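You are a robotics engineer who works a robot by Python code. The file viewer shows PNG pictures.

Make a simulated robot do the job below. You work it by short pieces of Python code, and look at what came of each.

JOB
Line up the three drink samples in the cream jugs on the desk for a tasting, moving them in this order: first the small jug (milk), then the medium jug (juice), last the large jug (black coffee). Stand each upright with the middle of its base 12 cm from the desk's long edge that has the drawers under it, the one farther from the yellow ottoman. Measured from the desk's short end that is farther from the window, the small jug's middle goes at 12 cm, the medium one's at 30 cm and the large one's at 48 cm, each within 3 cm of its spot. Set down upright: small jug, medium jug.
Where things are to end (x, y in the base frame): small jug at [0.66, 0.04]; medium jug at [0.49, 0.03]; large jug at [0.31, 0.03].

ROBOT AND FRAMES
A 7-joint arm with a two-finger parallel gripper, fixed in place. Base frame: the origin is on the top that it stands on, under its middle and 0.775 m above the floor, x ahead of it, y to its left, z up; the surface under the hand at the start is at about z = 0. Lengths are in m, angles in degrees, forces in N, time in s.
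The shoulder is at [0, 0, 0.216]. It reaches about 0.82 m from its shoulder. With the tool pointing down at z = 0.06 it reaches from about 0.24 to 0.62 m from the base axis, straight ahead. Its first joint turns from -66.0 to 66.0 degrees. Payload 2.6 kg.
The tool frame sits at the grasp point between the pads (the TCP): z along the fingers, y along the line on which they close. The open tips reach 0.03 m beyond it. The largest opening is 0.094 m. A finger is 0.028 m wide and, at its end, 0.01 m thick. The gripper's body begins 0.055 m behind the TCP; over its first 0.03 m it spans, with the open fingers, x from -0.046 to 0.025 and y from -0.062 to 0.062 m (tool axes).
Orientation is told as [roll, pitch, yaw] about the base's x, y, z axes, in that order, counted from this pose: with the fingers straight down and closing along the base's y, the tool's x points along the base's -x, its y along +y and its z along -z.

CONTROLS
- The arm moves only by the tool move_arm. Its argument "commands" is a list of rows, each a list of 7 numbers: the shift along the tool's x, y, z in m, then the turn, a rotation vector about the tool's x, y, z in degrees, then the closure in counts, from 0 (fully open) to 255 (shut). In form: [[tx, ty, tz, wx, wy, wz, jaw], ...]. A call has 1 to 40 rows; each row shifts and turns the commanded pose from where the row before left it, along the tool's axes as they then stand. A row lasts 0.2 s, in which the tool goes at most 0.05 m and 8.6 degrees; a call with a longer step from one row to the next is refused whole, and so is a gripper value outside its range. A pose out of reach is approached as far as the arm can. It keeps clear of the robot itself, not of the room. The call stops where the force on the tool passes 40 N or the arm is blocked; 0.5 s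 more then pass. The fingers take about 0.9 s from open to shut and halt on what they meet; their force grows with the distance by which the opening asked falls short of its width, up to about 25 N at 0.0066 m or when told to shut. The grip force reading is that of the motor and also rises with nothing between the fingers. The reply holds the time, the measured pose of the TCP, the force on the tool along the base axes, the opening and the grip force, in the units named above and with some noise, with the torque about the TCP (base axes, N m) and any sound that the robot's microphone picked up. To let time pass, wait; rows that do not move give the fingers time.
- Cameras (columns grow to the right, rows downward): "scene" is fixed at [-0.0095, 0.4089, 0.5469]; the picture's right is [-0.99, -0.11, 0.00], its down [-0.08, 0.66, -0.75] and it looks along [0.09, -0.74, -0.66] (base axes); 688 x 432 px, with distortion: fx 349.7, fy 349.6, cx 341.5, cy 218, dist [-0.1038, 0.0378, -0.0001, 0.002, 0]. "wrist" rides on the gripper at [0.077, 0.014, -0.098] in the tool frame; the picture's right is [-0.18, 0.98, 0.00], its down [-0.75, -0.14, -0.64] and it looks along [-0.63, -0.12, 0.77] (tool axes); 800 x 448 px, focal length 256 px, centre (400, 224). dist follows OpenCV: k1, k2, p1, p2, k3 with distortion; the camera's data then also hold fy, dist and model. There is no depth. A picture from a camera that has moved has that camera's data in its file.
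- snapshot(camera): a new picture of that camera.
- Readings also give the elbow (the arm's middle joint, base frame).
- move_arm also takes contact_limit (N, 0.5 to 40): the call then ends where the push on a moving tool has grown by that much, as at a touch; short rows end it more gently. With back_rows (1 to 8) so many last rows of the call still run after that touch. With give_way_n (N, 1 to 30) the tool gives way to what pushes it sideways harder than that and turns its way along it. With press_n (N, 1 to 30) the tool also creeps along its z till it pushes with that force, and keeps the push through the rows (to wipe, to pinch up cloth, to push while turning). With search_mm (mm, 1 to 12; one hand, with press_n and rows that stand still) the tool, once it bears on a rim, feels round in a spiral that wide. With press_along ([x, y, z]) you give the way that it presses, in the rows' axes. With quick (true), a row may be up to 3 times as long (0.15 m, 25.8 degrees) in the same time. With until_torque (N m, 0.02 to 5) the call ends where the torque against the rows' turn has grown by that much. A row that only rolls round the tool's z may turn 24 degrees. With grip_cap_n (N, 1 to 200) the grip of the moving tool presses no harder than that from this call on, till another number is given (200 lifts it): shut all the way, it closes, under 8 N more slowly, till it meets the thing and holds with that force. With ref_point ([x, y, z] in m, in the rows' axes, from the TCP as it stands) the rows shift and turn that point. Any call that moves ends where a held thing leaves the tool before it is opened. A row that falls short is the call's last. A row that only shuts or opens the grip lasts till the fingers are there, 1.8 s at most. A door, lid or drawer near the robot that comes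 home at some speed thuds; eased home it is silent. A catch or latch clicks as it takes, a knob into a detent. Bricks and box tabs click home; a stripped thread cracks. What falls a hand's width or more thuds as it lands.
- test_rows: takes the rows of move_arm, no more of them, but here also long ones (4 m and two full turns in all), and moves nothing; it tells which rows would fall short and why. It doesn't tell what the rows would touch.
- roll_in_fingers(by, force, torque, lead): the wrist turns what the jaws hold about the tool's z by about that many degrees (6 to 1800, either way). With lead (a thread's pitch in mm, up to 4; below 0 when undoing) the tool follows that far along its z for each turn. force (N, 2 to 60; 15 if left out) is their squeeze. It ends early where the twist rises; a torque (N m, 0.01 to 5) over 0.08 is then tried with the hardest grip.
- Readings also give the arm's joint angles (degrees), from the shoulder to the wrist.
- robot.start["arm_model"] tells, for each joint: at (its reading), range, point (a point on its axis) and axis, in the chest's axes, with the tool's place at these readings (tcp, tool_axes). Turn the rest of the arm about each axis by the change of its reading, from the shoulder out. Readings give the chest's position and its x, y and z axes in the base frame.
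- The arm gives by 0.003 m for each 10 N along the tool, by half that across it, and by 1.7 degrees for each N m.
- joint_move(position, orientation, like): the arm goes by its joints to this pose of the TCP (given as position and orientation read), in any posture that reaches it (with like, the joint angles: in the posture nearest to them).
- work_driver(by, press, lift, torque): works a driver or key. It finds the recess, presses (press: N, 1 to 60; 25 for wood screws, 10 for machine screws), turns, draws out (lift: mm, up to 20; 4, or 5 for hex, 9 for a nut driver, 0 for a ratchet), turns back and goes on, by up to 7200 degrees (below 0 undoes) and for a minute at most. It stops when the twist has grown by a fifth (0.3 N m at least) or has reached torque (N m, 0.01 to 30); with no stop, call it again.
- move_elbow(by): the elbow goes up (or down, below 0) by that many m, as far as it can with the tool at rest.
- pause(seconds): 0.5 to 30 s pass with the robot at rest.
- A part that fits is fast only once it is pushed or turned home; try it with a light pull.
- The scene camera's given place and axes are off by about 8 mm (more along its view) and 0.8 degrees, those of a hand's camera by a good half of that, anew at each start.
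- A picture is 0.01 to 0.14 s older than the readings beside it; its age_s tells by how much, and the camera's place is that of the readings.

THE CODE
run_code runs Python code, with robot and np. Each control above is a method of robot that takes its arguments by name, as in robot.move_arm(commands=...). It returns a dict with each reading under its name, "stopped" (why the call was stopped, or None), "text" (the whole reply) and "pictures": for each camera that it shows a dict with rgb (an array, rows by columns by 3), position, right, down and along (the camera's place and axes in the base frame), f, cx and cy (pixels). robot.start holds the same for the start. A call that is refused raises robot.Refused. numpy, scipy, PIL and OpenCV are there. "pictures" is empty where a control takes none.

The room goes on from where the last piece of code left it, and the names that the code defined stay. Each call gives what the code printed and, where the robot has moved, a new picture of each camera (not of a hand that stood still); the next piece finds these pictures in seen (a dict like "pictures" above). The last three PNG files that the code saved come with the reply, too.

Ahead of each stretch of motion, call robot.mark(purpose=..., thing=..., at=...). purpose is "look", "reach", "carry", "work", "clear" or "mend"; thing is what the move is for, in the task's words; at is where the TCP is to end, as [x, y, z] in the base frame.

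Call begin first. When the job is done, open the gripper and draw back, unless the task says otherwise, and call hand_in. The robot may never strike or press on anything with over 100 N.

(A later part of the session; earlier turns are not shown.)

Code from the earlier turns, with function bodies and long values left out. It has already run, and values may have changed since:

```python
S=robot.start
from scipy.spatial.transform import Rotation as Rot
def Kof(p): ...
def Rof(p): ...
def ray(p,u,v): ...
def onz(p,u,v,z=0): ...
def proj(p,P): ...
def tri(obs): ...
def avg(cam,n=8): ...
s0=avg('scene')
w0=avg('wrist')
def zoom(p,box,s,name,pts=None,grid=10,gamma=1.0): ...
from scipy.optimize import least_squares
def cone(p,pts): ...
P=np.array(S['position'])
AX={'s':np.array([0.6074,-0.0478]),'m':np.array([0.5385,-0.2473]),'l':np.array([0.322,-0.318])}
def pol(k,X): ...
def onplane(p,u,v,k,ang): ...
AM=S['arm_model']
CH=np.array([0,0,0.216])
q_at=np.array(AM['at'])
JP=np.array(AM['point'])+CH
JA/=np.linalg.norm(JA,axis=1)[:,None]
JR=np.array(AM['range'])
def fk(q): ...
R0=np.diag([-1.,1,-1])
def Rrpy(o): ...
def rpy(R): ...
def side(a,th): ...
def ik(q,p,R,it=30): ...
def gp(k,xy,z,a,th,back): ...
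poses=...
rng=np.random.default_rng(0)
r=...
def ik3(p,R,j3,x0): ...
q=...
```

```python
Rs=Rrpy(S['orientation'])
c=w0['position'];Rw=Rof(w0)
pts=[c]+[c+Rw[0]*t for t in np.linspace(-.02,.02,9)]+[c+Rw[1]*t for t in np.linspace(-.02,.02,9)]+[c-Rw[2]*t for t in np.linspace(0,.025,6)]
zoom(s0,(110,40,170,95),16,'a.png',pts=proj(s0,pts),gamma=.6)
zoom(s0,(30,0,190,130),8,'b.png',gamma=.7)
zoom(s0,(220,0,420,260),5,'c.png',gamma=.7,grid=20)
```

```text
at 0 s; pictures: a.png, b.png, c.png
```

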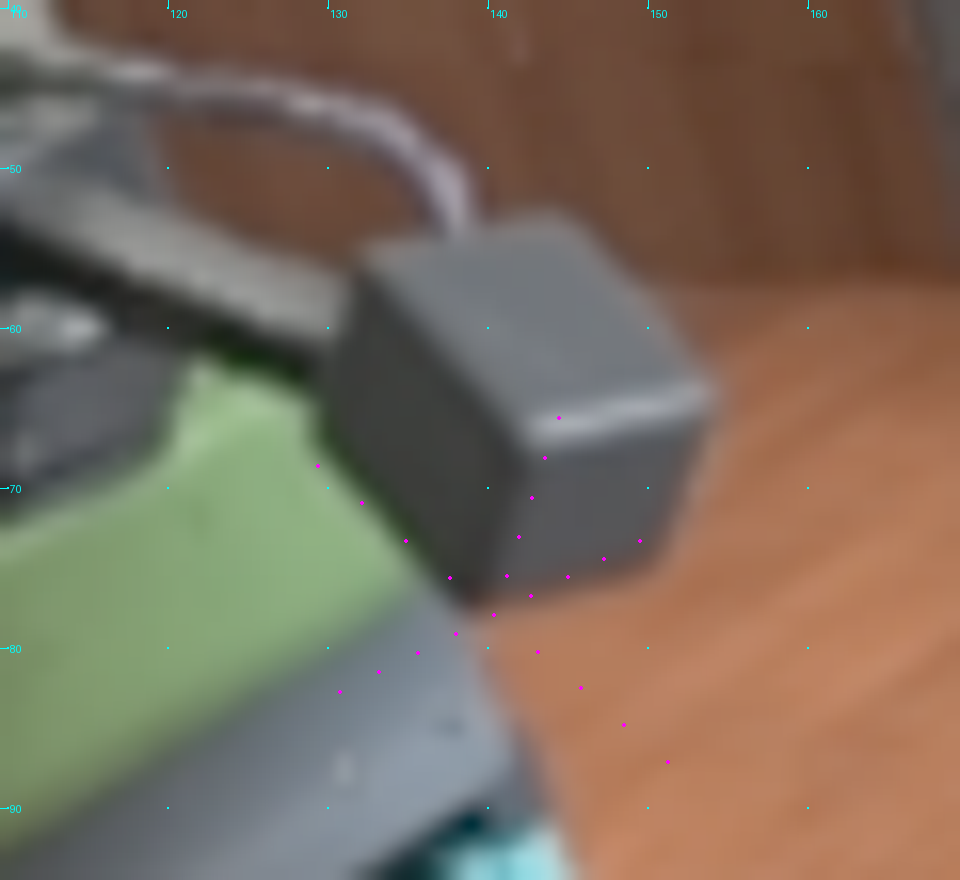

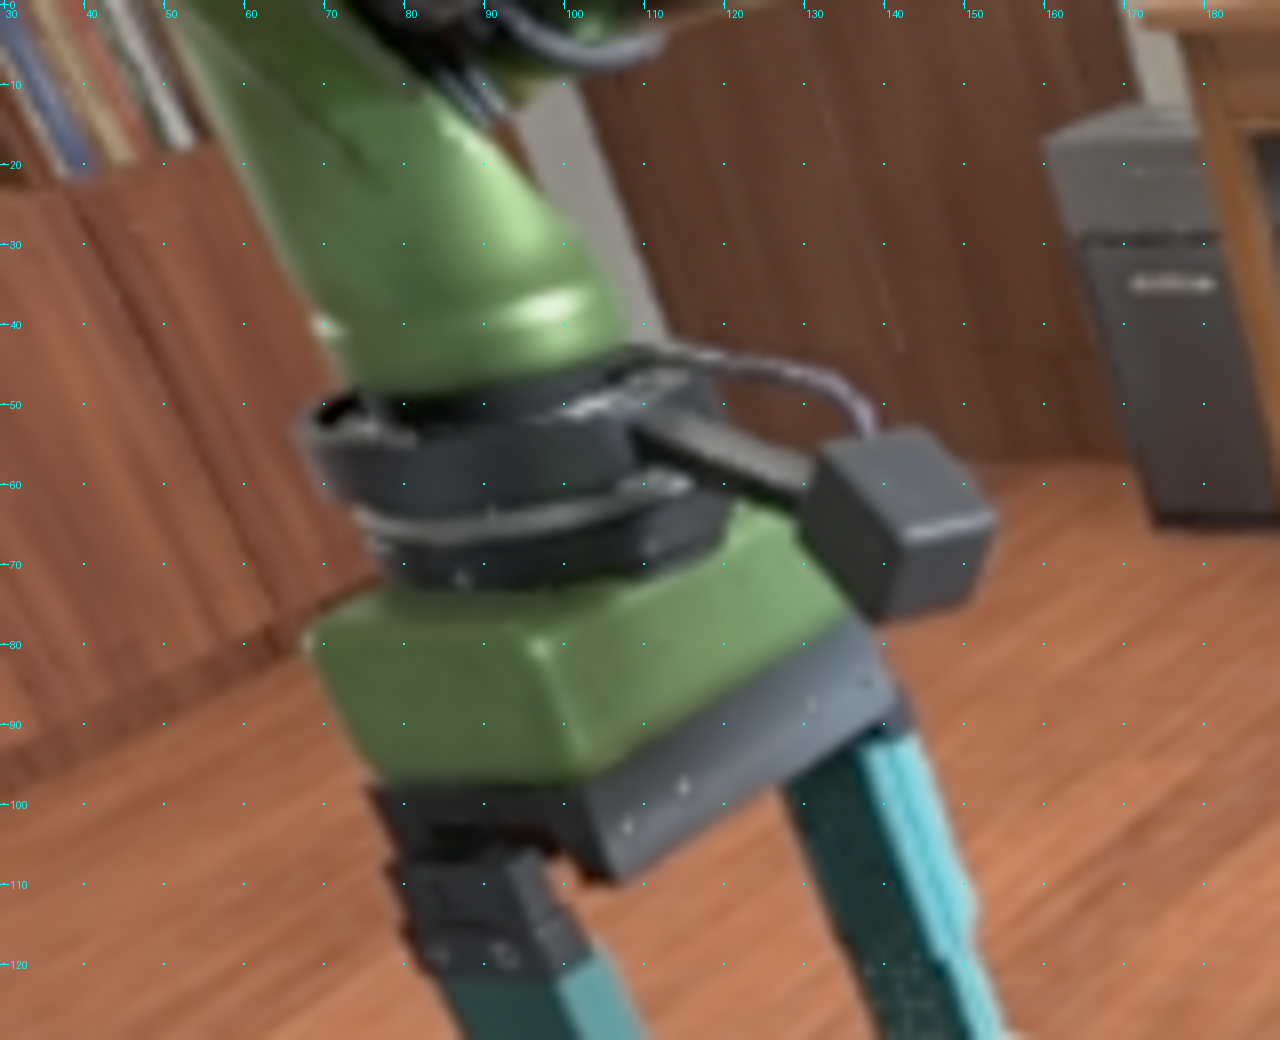

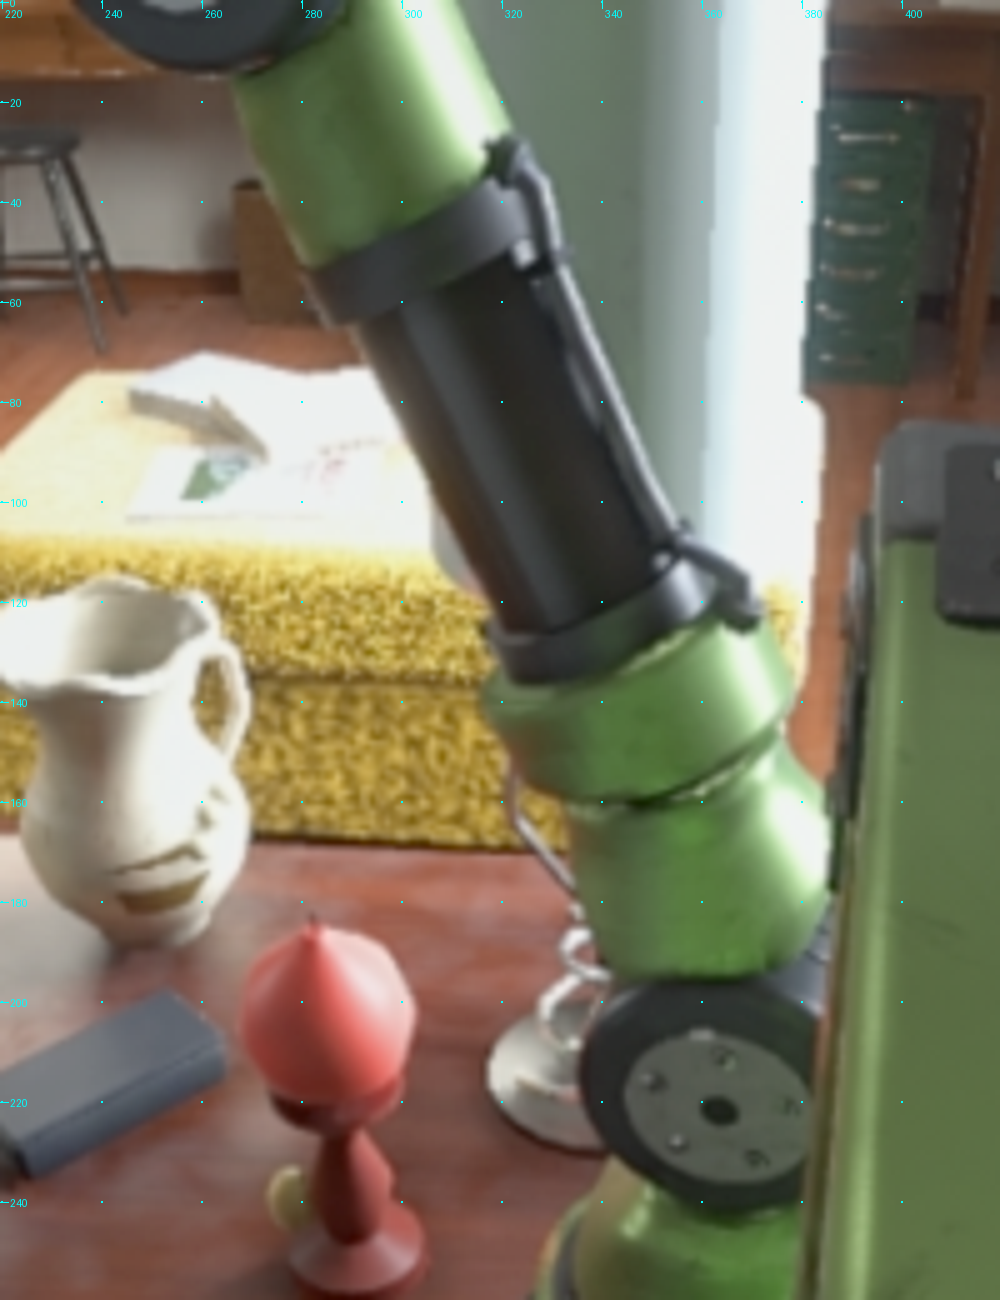

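```python
from scipy.spatial import cKDTree
from scipy.spatial.transform import Slerp
def side(a,th): return Rrpy([0,-(90-th),a])
PROF={'s':([0,.005,.015,.025,.035,.045,.055,.065,.075,.085,.092,.10,.11,.12,.13],[.023,.025,.032,.039,.043,.044,.042,.0385,.0333,.030,.029,.0307,.036,.044,.047]),
'm':([0,.01,.02,.03,.04,.05,.06,.07,.08,.09,.10,.11,.12,.13,.14,.15,.162],[.028,.029,.036,.043,.049,.052,.053,.052,.049,.0435,.038,.0355,.0355,.038,.043,.051,.057]),
'l':([0,.01,.02,.03,.04,.055,.07,.08,.09,.10,.11,.12,.13,.14,.15,.16,.172],[.03,.034,.044,.052,.056,.058,.056,.051,.045,.041,.038,.038,.0395,.044,.048,.056,.06])}
HND={'s':[(.033,.105),(.05,.102),(.058,.095),(.061,.081),(.06,.067),(.052,.057),(.044,.047)],'m':[(.036,.131),(.06,.129),(.071,.117),(.0713,.091),(.05,.058)],'l':[(.04,.138),(.064,.136),(.072,.124),(.074,.1),(.066,.083),(.055,.065)]}
HA={'s':59,'m':110.5,'l':225};POS={k:AX[k].copy() for k in AX}
def jugpts(k,xy=None,ha=None):
    xy=POS[k] if xy is None else xy;ha=np.radians(HA[k] if ha is None else ha)
    z=np.arange(0,PROF[k][0][-1]+1e-6,.002);r=np.interp(z,*PROF[k]);a=np.linspace(0,2*np.pi,120,endpoint=False)
    B_=np.c_[np.outer(r,np.cos(a)).ravel(),np.outer(r,np.sin(a)).ravel(),np.repeat(z,len(a))]
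    H=np.array(HND[k]);t=np.linspace(0,len(H)-1,60);hr=np.interp(t,range(len(H)),H[:,0]);hz=np.interp(t,range(len(H)),H[:,1])
    Hc=np.c_[hr*np.cos(ha),hr*np.sin(ha),hz];d=rng.normal(size=(40,3));d*=.0045/np.linalg.norm(d,axis=1)[:,None]
    return np.r_[B_,(Hc[:,None]+d).reshape(-1,3)]+np.r_[xy,0]
def boxpts(lo,hi,s=.004):
    g=[np.linspace(l,h,max(2,int((h-l)/s)+1)) for l,h in zip(lo,hi)];G=np.stack(np.meshgrid(*g,indexing='ij'),-1);m=np.ones(G.shape[:3],bool);m[1:-1,1:-1,1:-1]=0;return G[m]
def handpts(w=.094):
    f=np.r_[boxpts([-.014,w/2,-.055],[.014,w/2+.01,.03],.002),boxpts([-.014,w/2,-.055],[.014,w/2+.015,.005])]
    return dict(fing=np.r_[f,f*[1,-1,1]],body=boxpts([-.046,-.062,-.085],[.025,.062,-.055],.003),back=boxpts([-.046,-.055,-.14],[.035,.055,-.085]),cam=boxpts([.03,-.005,-.135],[.104,.033,-.095]))
HP=handpts()
bc=np.array([onz(s0,*q,.022) for q in [(213.5,218),(224,229),(264,207),(253,198)]]);print(bc)
u=np.linspace(0,1,25);BOX=np.array([(bc[0]*(1-a)+bc[1]*a)*(1-b)+(bc[3]*(1-a)+bc[2]*a)*b for a in u for b in u])
CAND=np.array([[.155+.035*np.cos(a),-.085+.035*np.sin(a),z] for a in np.linspace(0,6.28,30) for z in np.linspace(0,.18,30)])
def trees(skip=''): 
    T={k:cKDTree(jugpts(k)) for k in 'sml' if k not in skip};T['box']=cKDTree(BOX);T['candle']=cKDTree(CAND);return T
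def clear(qs,T,thr=.05):
    out={}
    for i,q in enumerate(qs):
        p,R,ps,ax=fk(q);parts={n:(v@R.T+p,0) for n,v in HP.items()}
        parts['wrist']=(np.array([p-R[:,2]*t for t in np.linspace(.15,.2,4)]),.055);parts['fore']=(np.linspace(ps[4],ps[5],10),.055);parts['upper']=(np.linspace(ps[1],ps[3],10),.055)
        for n,(X,r) in parts.items():
            ds={k:t.query(X,distance_upper_bound=thr+r)[0].min()-r for k,t in T.items()};ds['desk']=X[:,2].min()-r
            for k,d in ds.items():
                if d<thr and d<out.get((n,k),(9,))[0]: out[n,k]=(round(float(d),4),i)
    return out
T=trees()
qstart=np.array(S['joint angles'])
for a,th,bk in [(18,18,.11),(12,22,.11),(8,25,.115)]:
    p,R=gp('s',AX['s'],.092,a,th,bk)
    for j3 in (-20,-5,10):
        q,c=ik3(p,R,j3,np.array([24,41,0,121,-24,-70,36.]));print(a,th,j3,p,q.round(),c<1e-8)
        print('   ',clear(np.linspace(qstart,q,20),T))
p,R=gp('s',AX['s'],.092,18,18,.01);q,c=ik3(p,R,-5,q);print(q.round(),clear([q],T))
```

```text
[[ 0.3496 -0.1444  0.022 ]
 [ 0.3117 -0.1119  0.022 ]
 [ 0.2437 -0.1959  0.022 ]
 [ 0.2803 -0.2262  0.022 ]]
18 18 -20 [ 0.5079 -0.0801  0.126 ] [  6.  36. -20. 120. -28. -73.  48.] True
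    {('fing', 'm'): (0.0002, 14), ('body', 'm'): (0.0062, 14), ('fing', 's'): (0.002, 16), ('back', 'm'): (0.0364, 15), ('cam', 'box'): (0.0481, 19)}
18 18 -5 [ 0.5079 -0.0801  0.126 ] [ 19.  34.  -5. 120. -32. -66.  40.] True
    {('fing', 'm'): (0.0002, 15), ('body', 'm'): (0.0073, 14), ('fing', 's'): (0.0077, 16), ('back', 'm'): (0.0372, 15), ('cam', 'box'): (0.0481, 19)}
18 18 10 [ 0.5079 -0.0801  0.126 ] [ 32.  35.  10. 120. -35. -59.  32.] True
    {('fing', 'm'): (0.0002, 14), ('body', 'm'): (0.0067, 14), ('fing', 's'): (0.0155, 16), ('back', 'm'): (0.0369, 15), ('cam', 'box'): (0.0481, 19)}
12 22 -20 [ 0.5076 -0.069   0.1332] [  1.  31. -20. 123. -26. -60.  44.] True
    {('fing', 'm'): (0.0004, 14), ('fing', 's'): (0.0019, 16), ('body', 'm'): (0.0305, 14)}
12 22 -5 [ 0.5076 -0.069   0.1332] [ 14.  30.  -5. 123. -27. -55.  36.] True
    {('fing', 'm'): (0.0003, 12), ('fing', 's'): (0.007, 16), ('body', 'm'): (0.0313, 14)}
12 22 10 [ 0.5076 -0.069   0.1332] [ 27.  30.  10. 123. -27. -50.  27.] True
    {('fing', 'm'): (0.0003, 12), ('fing', 's'): (0.0132, 16), ('body', 'm'): (0.0307, 14)}
8 25 -20 [ 0.5042 -0.0623  0.1406] [ -3.  27. -20. 125. -24. -51.  41.] True
    {('fing', 'm'): (0.0003, 11), ('fing', 's'): (0.0052, 15), ('body', 'm'): (0.0495, 14)}
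8 25 -5 [ 0.5042 -0.0623  0.1406] [ 11.  26.  -5. 125. -23. -47.  32.] True
    {('fing', 'm'): (0.0003, 12), ('fing', 's'): (0.0091, 15)}
8 25 10 [ 0.5042 -0.0623  0.1406] [ 24.  26.  10. 125. -21. -43.  23.] True
    {('fing', 'm'): (0.0002, 11), ('fing', 's'): (0.0151, 15), ('body', 'm'): (0.0497, 14)}
[ 11.  47.  -5. 101. -29. -57.  41.] {('fing', 's'): (0.0094, 0), ('body', 's'): (0.0087, 0), ('body', 'm'): (0.0436, 0), ('back', 's'): (0.0386, 0), ('back', 'm'): (0.0381, 0), ('cam', 'desk'): (0.0255, 0), ('wrist', 'm'): (0.0436, 0)}
at 0 s; pictures: none, as the robot has not moved
```

```python
for pp,a,th in [([.47,-.06,.24],10,15),([.49,-.05,.22],10,15),([.48,-.05,.23],8,20),([.48,-.06,.22],14,20),([.46,-.05,.24],10,25),([.5,-.05,.23],10,22)]:
    p=np.array(pp);R=side(a,th)
    for j3 in (-20,-5):
        q,c=ik3(p,R,j3,np.array([15,15,0,131,-24,-50,36.]));qs=np.linspace(qstart,q,21);path=np.array([fk(x)[0] for x in qs])
        print(pp,a,th,q.round(),c<1e-8,'len',np.linalg.norm(np.diff(path,axis=0),axis=1).sum().round(3),path[10],path[:,2].min().round(3))
        print('   ',clear(qs,T,.07))
```

```text
[0.47, -0.06, 0.24] 10 15 [ -0.  10. -20. 132. -30. -53.  43.] True len 0.228 [ 0.4904 -0.1592  0.2287] 0.228
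    {('fing', 'm'): (0.0509, 11)}
[0.47, -0.06, 0.24] 10 15 [ 14.  10.  -5. 132. -29. -51.  40.] True len 0.225 [ 0.4885 -0.1578  0.2261] 0.226
    {('fing', 'm'): (0.0469, 12)}
[0.49, -0.05, 0.22] 10 15 [ -3.  16. -20. 129. -24. -55.  41.] True len 0.232 [ 0.5029 -0.1465  0.213 ] 0.211
    {('fing', 'm'): (0.032, 13), ('fing', 's'): (0.05, 14)}
[0.49, -0.05, 0.22] 10 15 [ 11.  15.  -5. 129. -23. -52.  36.] True len 0.227 [ 0.5004 -0.1437  0.2106] 0.208
    {('fing', 'm'): (0.0283, 12), ('fing', 's'): (0.0496, 14)}
[0.48, -0.05, 0.23] 8 20 [ -4.  11. -20. 130. -30. -43.  41.] True len 0.213 [ 0.4886 -0.1455  0.2263] 0.225
    {('fing', 'm'): (0.047, 13), ('fing', 's'): (0.0687, 15)}
[0.48, -0.05, 0.23] 8 20 [ 10.  10.  -5. 130. -29. -41.  38.] True len 0.209 [ 0.4867 -0.1431  0.2236] 0.222
    {('fing', 'm'): (0.0435, 12), ('fing', 's'): (0.0685, 15)}
[0.48, -0.06, 0.22] 14 20 [  1.  14. -20. 128. -40. -51.  50.] True len 0.257 [ 0.4969 -0.1732  0.2284] 0.22
    {('fing', 'm'): (0.0457, 15), ('fing', 's'): (0.0664, 16)}
[0.48, -0.06, 0.22] 14 20 [ 15.  13.  -5. 128. -41. -48.  46.] True len 0.253 [ 0.4939 -0.1716  0.2253] 0.219
    {('fing', 'm'): (0.0418, 15), ('fing', 's'): (0.066, 16)}
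[0.46, -0.05, 0.24] 10 25 [ -3.   5. -20. 130. -48. -35.  51.] True len 0.227 [ 0.4755 -0.1622  0.2478] 0.24
    {}
[0.46, -0.05, 0.24] 10 25 [ 11.   5.  -5. 130. -47. -34.  50.] True len 0.227 [ 0.4741 -0.1621  0.2449] 0.24
    {('fing', 'm'): (0.0673, 14)}
[0.5, -0.05, 0.23] 10 22 [ -4.  14. -20. 124. -39. -41.  48.] True len 0.235 [ 0.4987 -0.155   0.2336] 0.23
    {('fing', 'm'): (0.0538, 14), ('fing', 's'): (0.0667, 15)}
[0.5, -0.05, 0.23] 10 22 [ 10.  13.  -5. 124. -38. -38.  44.] True len 0.229 [ 0.4961 -0.1522  0.2304] 0.228
    {('fing', 'm'): (0.0495, 14), ('fing', 's'): (0.0652, 15)}
at 0 s; pictures: none, as the robot has not moved
```

```python
p=np.array([.48,-.058,.228]);R=side(4,20)
q,c=ik3(p,R,-10,np.array([15,15,0,131,-24,-50,36.]));qs=np.linspace(qstart,q,21);cl=clear(qs,T,.07);print(q.round(),cl)
assert min(v[0] for v in cl.values())>.035
def show(r): print(r['text'])
pg,Rg=gp('s',AX['s'],.092,18,18,.01)
robot.mark(purpose='reach',thing='small jug',at=pg.round(3).tolist())
last=robot.joint_move(position=p.tolist(),orientation=rpy(R).tolist(),like=q.tolist());show(last)
```

```text
[  4.  10. -10. 130. -22. -40.  34.] {('fing', 'm'): (0.0401, 13), ('fing', 's'): (0.0667, 15)}
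clock: 3.7
position: [0.4787, -0.0573, 0.2285]
orientation: [0.6, -69.8, 3.4]
wrist_force: [0.0, 0.5, 0.3]
torque: [0.01, -0.01, -0.02]
width: 0.094
grip_force: 0.0
joint angles: [4.6, 10.0, -9.5, 130.2, -22.3, -39.4, 33.4]
elbow: [0.0813, -0.0125, 0.513]
chest position: [0.0003, 0.0009, 0.2175]
chest axes: [[1.0, 0.0, 0.0], [0.0, 1.0, 0.0], [0.0, 0.0, 1.0]]
at 4 s; pictures: scene, wrist
```

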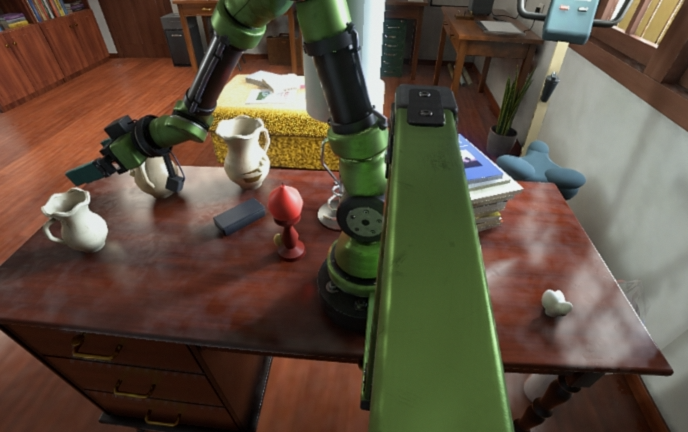

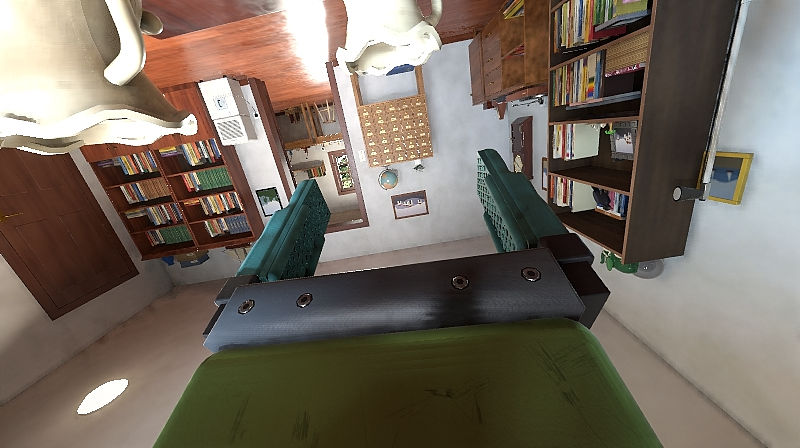

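```python
def state(n=10):
    rs=[robot.snapshot(camera='scene') for i in range(n)]
    return rs
r=robot.snapshot(camera='wrist');print(r['text'])
s1=avg('scene');w1=avg('wrist')
pf,Rf,_,_=fk(last['joint angles']);print(pf,rpy(Rf))
print(Rf.T@(w1['position']-pf),Rof(w1)@Rf)
def outline(p,k,xy=None,ha=None):
    xy=POS[k] if xy is None else xy
    v=xy-p['position'][:2];D=np.linalg.norm(v);v=v/D;n=np.array([-v[1],v[0]]);pts=[]
    for z in np.arange(0,PROF[k][0][-1]+1e-6,.005):
        r=np.interp(z,*PROF[k]);s=r/D
        for sg in(1,-1):pts.append([*(xy+sg*n*r*np.sqrt(1-s*s)-v*r*s),z])
    ha=np.radians(HA[k] if ha is None else ha)
    pts+=[[xy[0]+r*np.cos(ha),xy[1]+r*np.sin(ha),z] for r,z in HND[k]]
    return proj(p,pts)
zoom(w1,(0,0,220,170),6,'a.png',pts=outline(w1,'m'),grid=20);zoom(w1,(320,0,460,90),9,'b.png',pts=outline(w1,'s'))
zoom(s1,(40,100,220,220),8,'c.png',pts=proj(s1,np.array([[.104,.03,-.114],[.077,.014,-.098],[-.046,0,-.055],[-.046,0,-.085],[0,0,0],[0,0,-.2]])@Rf.T+pf),gamma=.6)
```

```text
taken
[ 0.4799 -0.0571  0.2284] [  0.4445 -70.0002   3.5402]
[ 0.0779  0.0147 -0.0977] [[-0.1838  0.9829  0.0019]
 [-0.7543 -0.1399 -0.6415]
 [-0.6302 -0.1192  0.7672]]
at 4 s; pictures: a.png, b.png, c.png
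```

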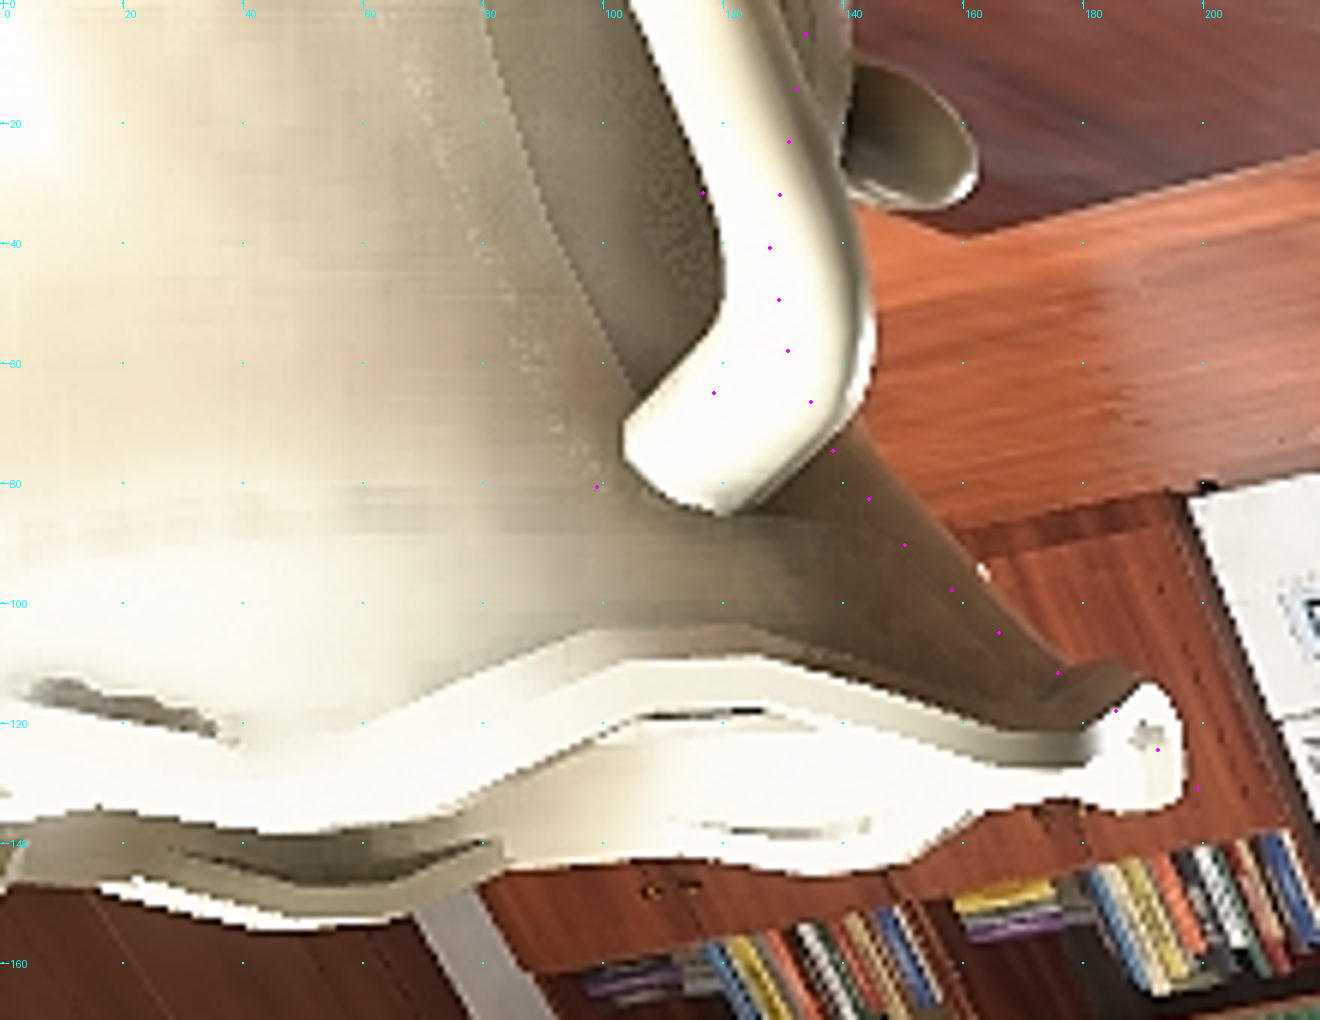

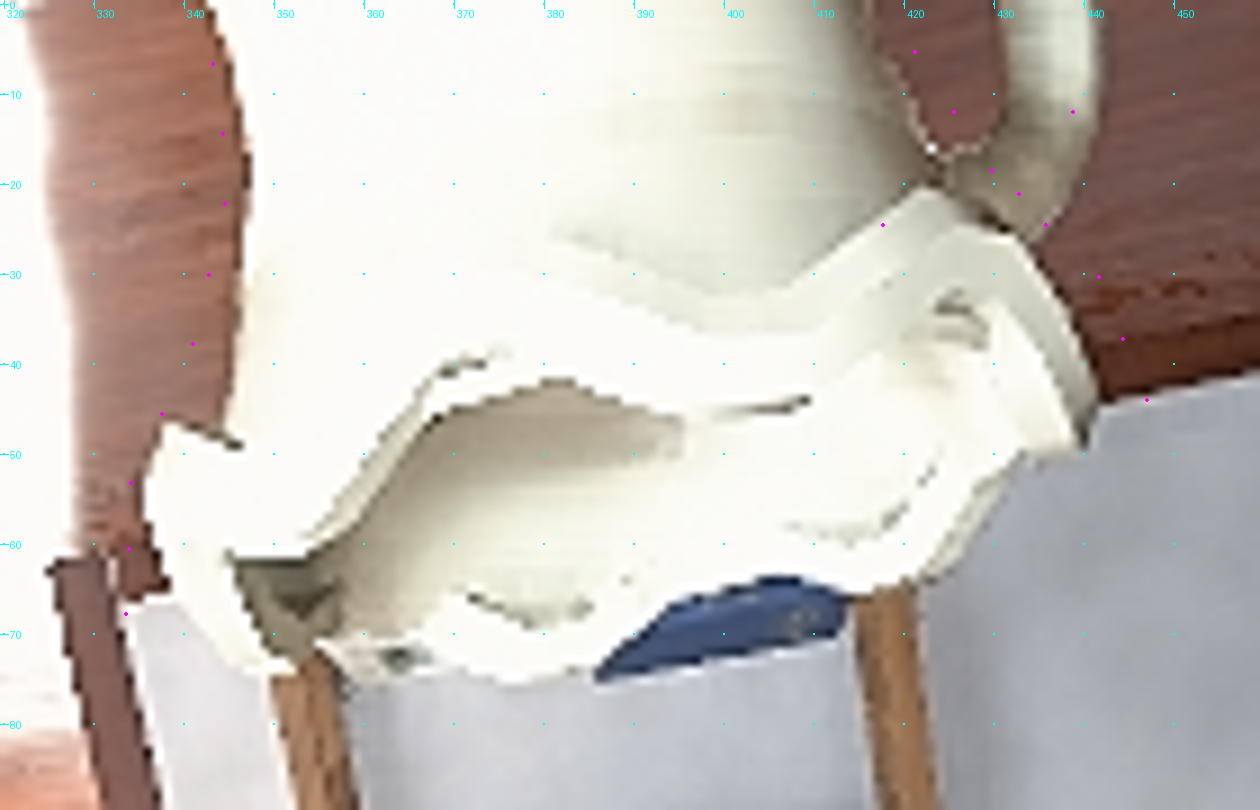

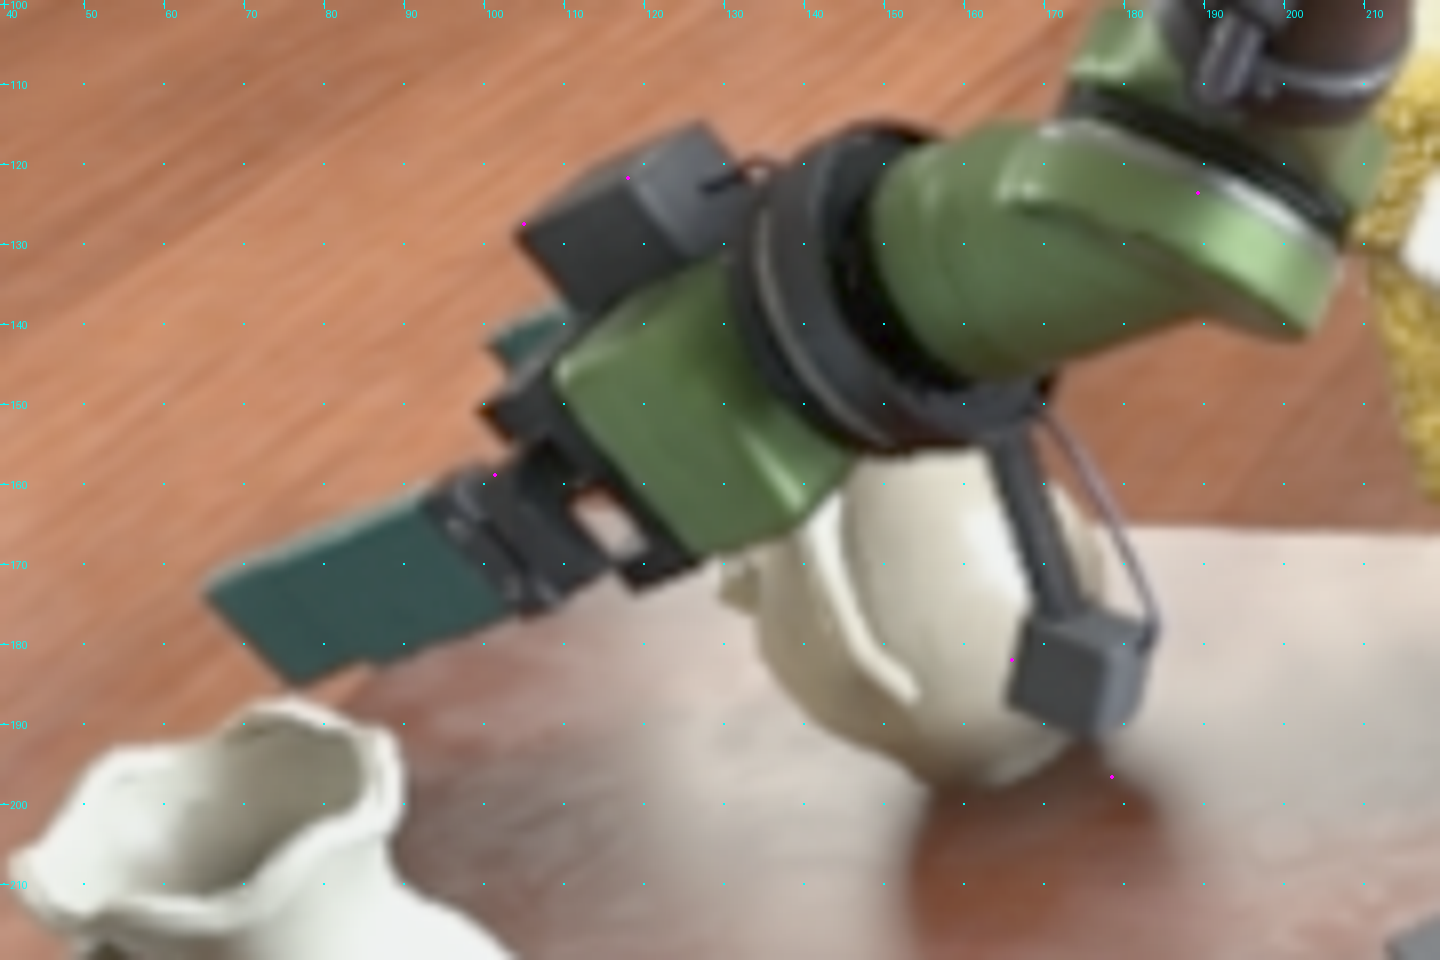

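```python
from scipy.interpolate import BSpline
def cur(r=None):
    r=last if r is None else r
    pf,Rf,_,_=fk(r['joint angles']);Rm=Rot.from_matrix([Rf,Rf,Rrpy(r['orientation'])]).mean().as_matrix()
    return (2*pf+np.array(r['position']))/3,Rm
CMD=list(cur())
def curve(wps,v=.15,w=35,ramp=(.5,.5),start=None):
    """B-spline through control poses, eased; returns poses at 0.2 s"""
    st=CMD if start is None else start
    Ps=np.array([st[0]]+[np.array(x[0],float) for x in wps]);Rv=np.array([Rot.from_matrix(R@st[1].T).as_rotvec() for R in [st[1]]+[x[1] for x in wps]])
    n=len(Ps);k=min(2,n-1);kn=np.r_[[0]*k,np.linspace(0,1,n-k+1),[1]*k];u=np.linspace(0,1,1500)
    X=BSpline(kn,np.c_[Ps,Rv],k)(u)
    dt=np.maximum(np.linalg.norm(np.diff(X[:,:3],axis=0),axis=1)/v,np.degrees(np.linalg.norm(np.diff(X[:,3:],axis=0),axis=1))/w);s=np.r_[0,np.cumsum(dt)]
    N=int(np.ceil((s[-1]+sum(ramp)/2)/.2));t=np.linspace(0,N*.2,N*20+1)
    sm=lambda x:0.5-0.5*np.cos(np.pi*np.clip(x,0,1))
    vel=sm(t/max(ramp[0],1e-3))*sm((t[-1]-t)/max(ramp[1],1e-3));c=np.cumsum(vel);c=c/c[-1]*s[-1]
    Y=np.array([np.interp(c[20::20],s,X[:,j]) for j in range(6)]).T
    return [(y[:3],Rot.from_rotvec(y[3:]).as_matrix()@st[1]) for y in Y]
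def rows(path,jaw):
    p,R=CMD;out=[];jaw=np.broadcast_to(jaw,len(path))
    for (p2,R2),j in zip(path,jaw):
        out.append([*map(float,R.T@(p2-p)),*map(float,Rot.from_matrix(R.T@R2).as_rotvec(degrees=True)),int(j)]);p,R=p2,R2
    return out
def simq(path,q=None):
    q=np.array(last['joint angles']) if q is None else q;qs=[];em=0
    for p,R in path: q,e=ik(q,p,R);qs.append(q);em=max(em,e)
    return np.array(qs),em
def go(path,jaw,**kw):
    global last,CMD
    last=robot.move_arm(commands=rows(path,jaw),**kw)
    CMD=list(cur()) if last['stopped'] else list(path[-1])
    print({k:last[k] for k in('stopped','clock','position','orientation','wrist_force','torque','width','grip_force','joint angles')},[l for l in last['text'].split('\n') if l.split(':')[0] not in S])
    print(' aim',path[-1][0],rpy(path[-1][1]),'fk',fk(last['joint angles'])[0],'rot err',Rot.from_matrix(cur()[1]@path[-1][1].T).as_rotvec(degrees=True));return last
path=curve([(np.array([.487,-.083,.14]),side(16,18)),gp('s',AX['s'],.090,18,18,.095)],v=.15)
qs,e=simq(path);cl=clear(qs,T);print(len(path),e,qs[-1].round(),cl);tr=robot.test_rows(commands=rows(path,0))['text'];print(tr)
assert min(v[0] for v in cl.values())>.025 and 'every row' in tr
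go(path,0);
```

```text
7 3.955094178971403e-06 [ 14.  37.  -8. 118. -30. -66.  42.] {('fing', 'm'): (0.0313, 6), ('fing', 's'): (0.028, 6), ('body', 'm'): (0.0355, 6), ('cam', 'box'): (0.0474, 6), ('cam', 'desk'): (0.0498, 6)}
every row is in reach
{'stopped': None, 'clock': 5.3, 'position': [0.5238, -0.0756, 0.1186], 'orientation': [0.1, -72.2, 17.9], 'wrist_force': [-0.1, -0.1, 0.2], 'torque': [0.03, -0.02, 0.0], 'width': 0.094, 'grip_force': 0.0, 'joint angles': [15.2, 37.2, -7.2, 117.5, -29.9, -66.2, 40.9]} ["joints allow a turn about the tool's z of: [180.0, -320.0]"]
 aim [ 0.5215 -0.0757  0.1194] [  0. -72.  18.] fk [ 0.5233 -0.0753  0.1183] rot err [ 0.0864 -0.2335 -0.0645]
at 5 s; pictures: scene, wrist
```

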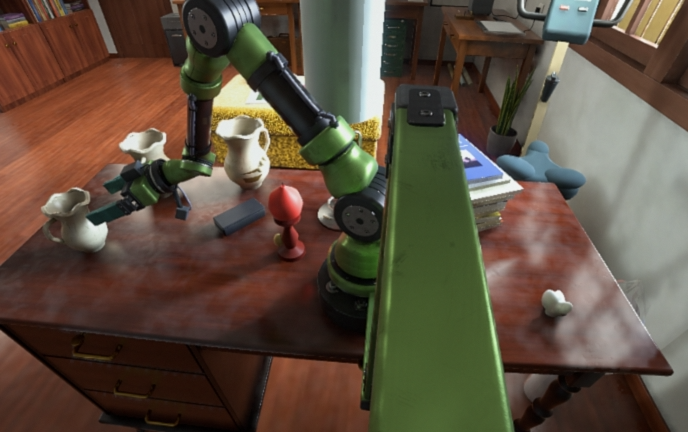

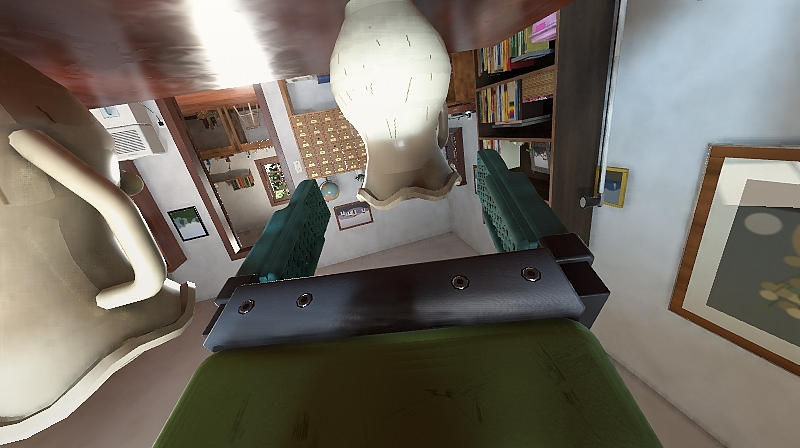

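```python
w2=avg('wrist');s2=avg('scene');st2=cur()
zoom(w2,(300,0,510,225),5,'a.png',pts=outline(w2,'s'),grid=10);zoom(w2,(0,40,220,448),3,'b.png',pts=outline(w2,'m'),grid=20)
zoom(s2,(40,110,230,260),7,'c.png',gamma=.7)
```

```text
at 5 s; pictures: a.png, b.png, c.png
```

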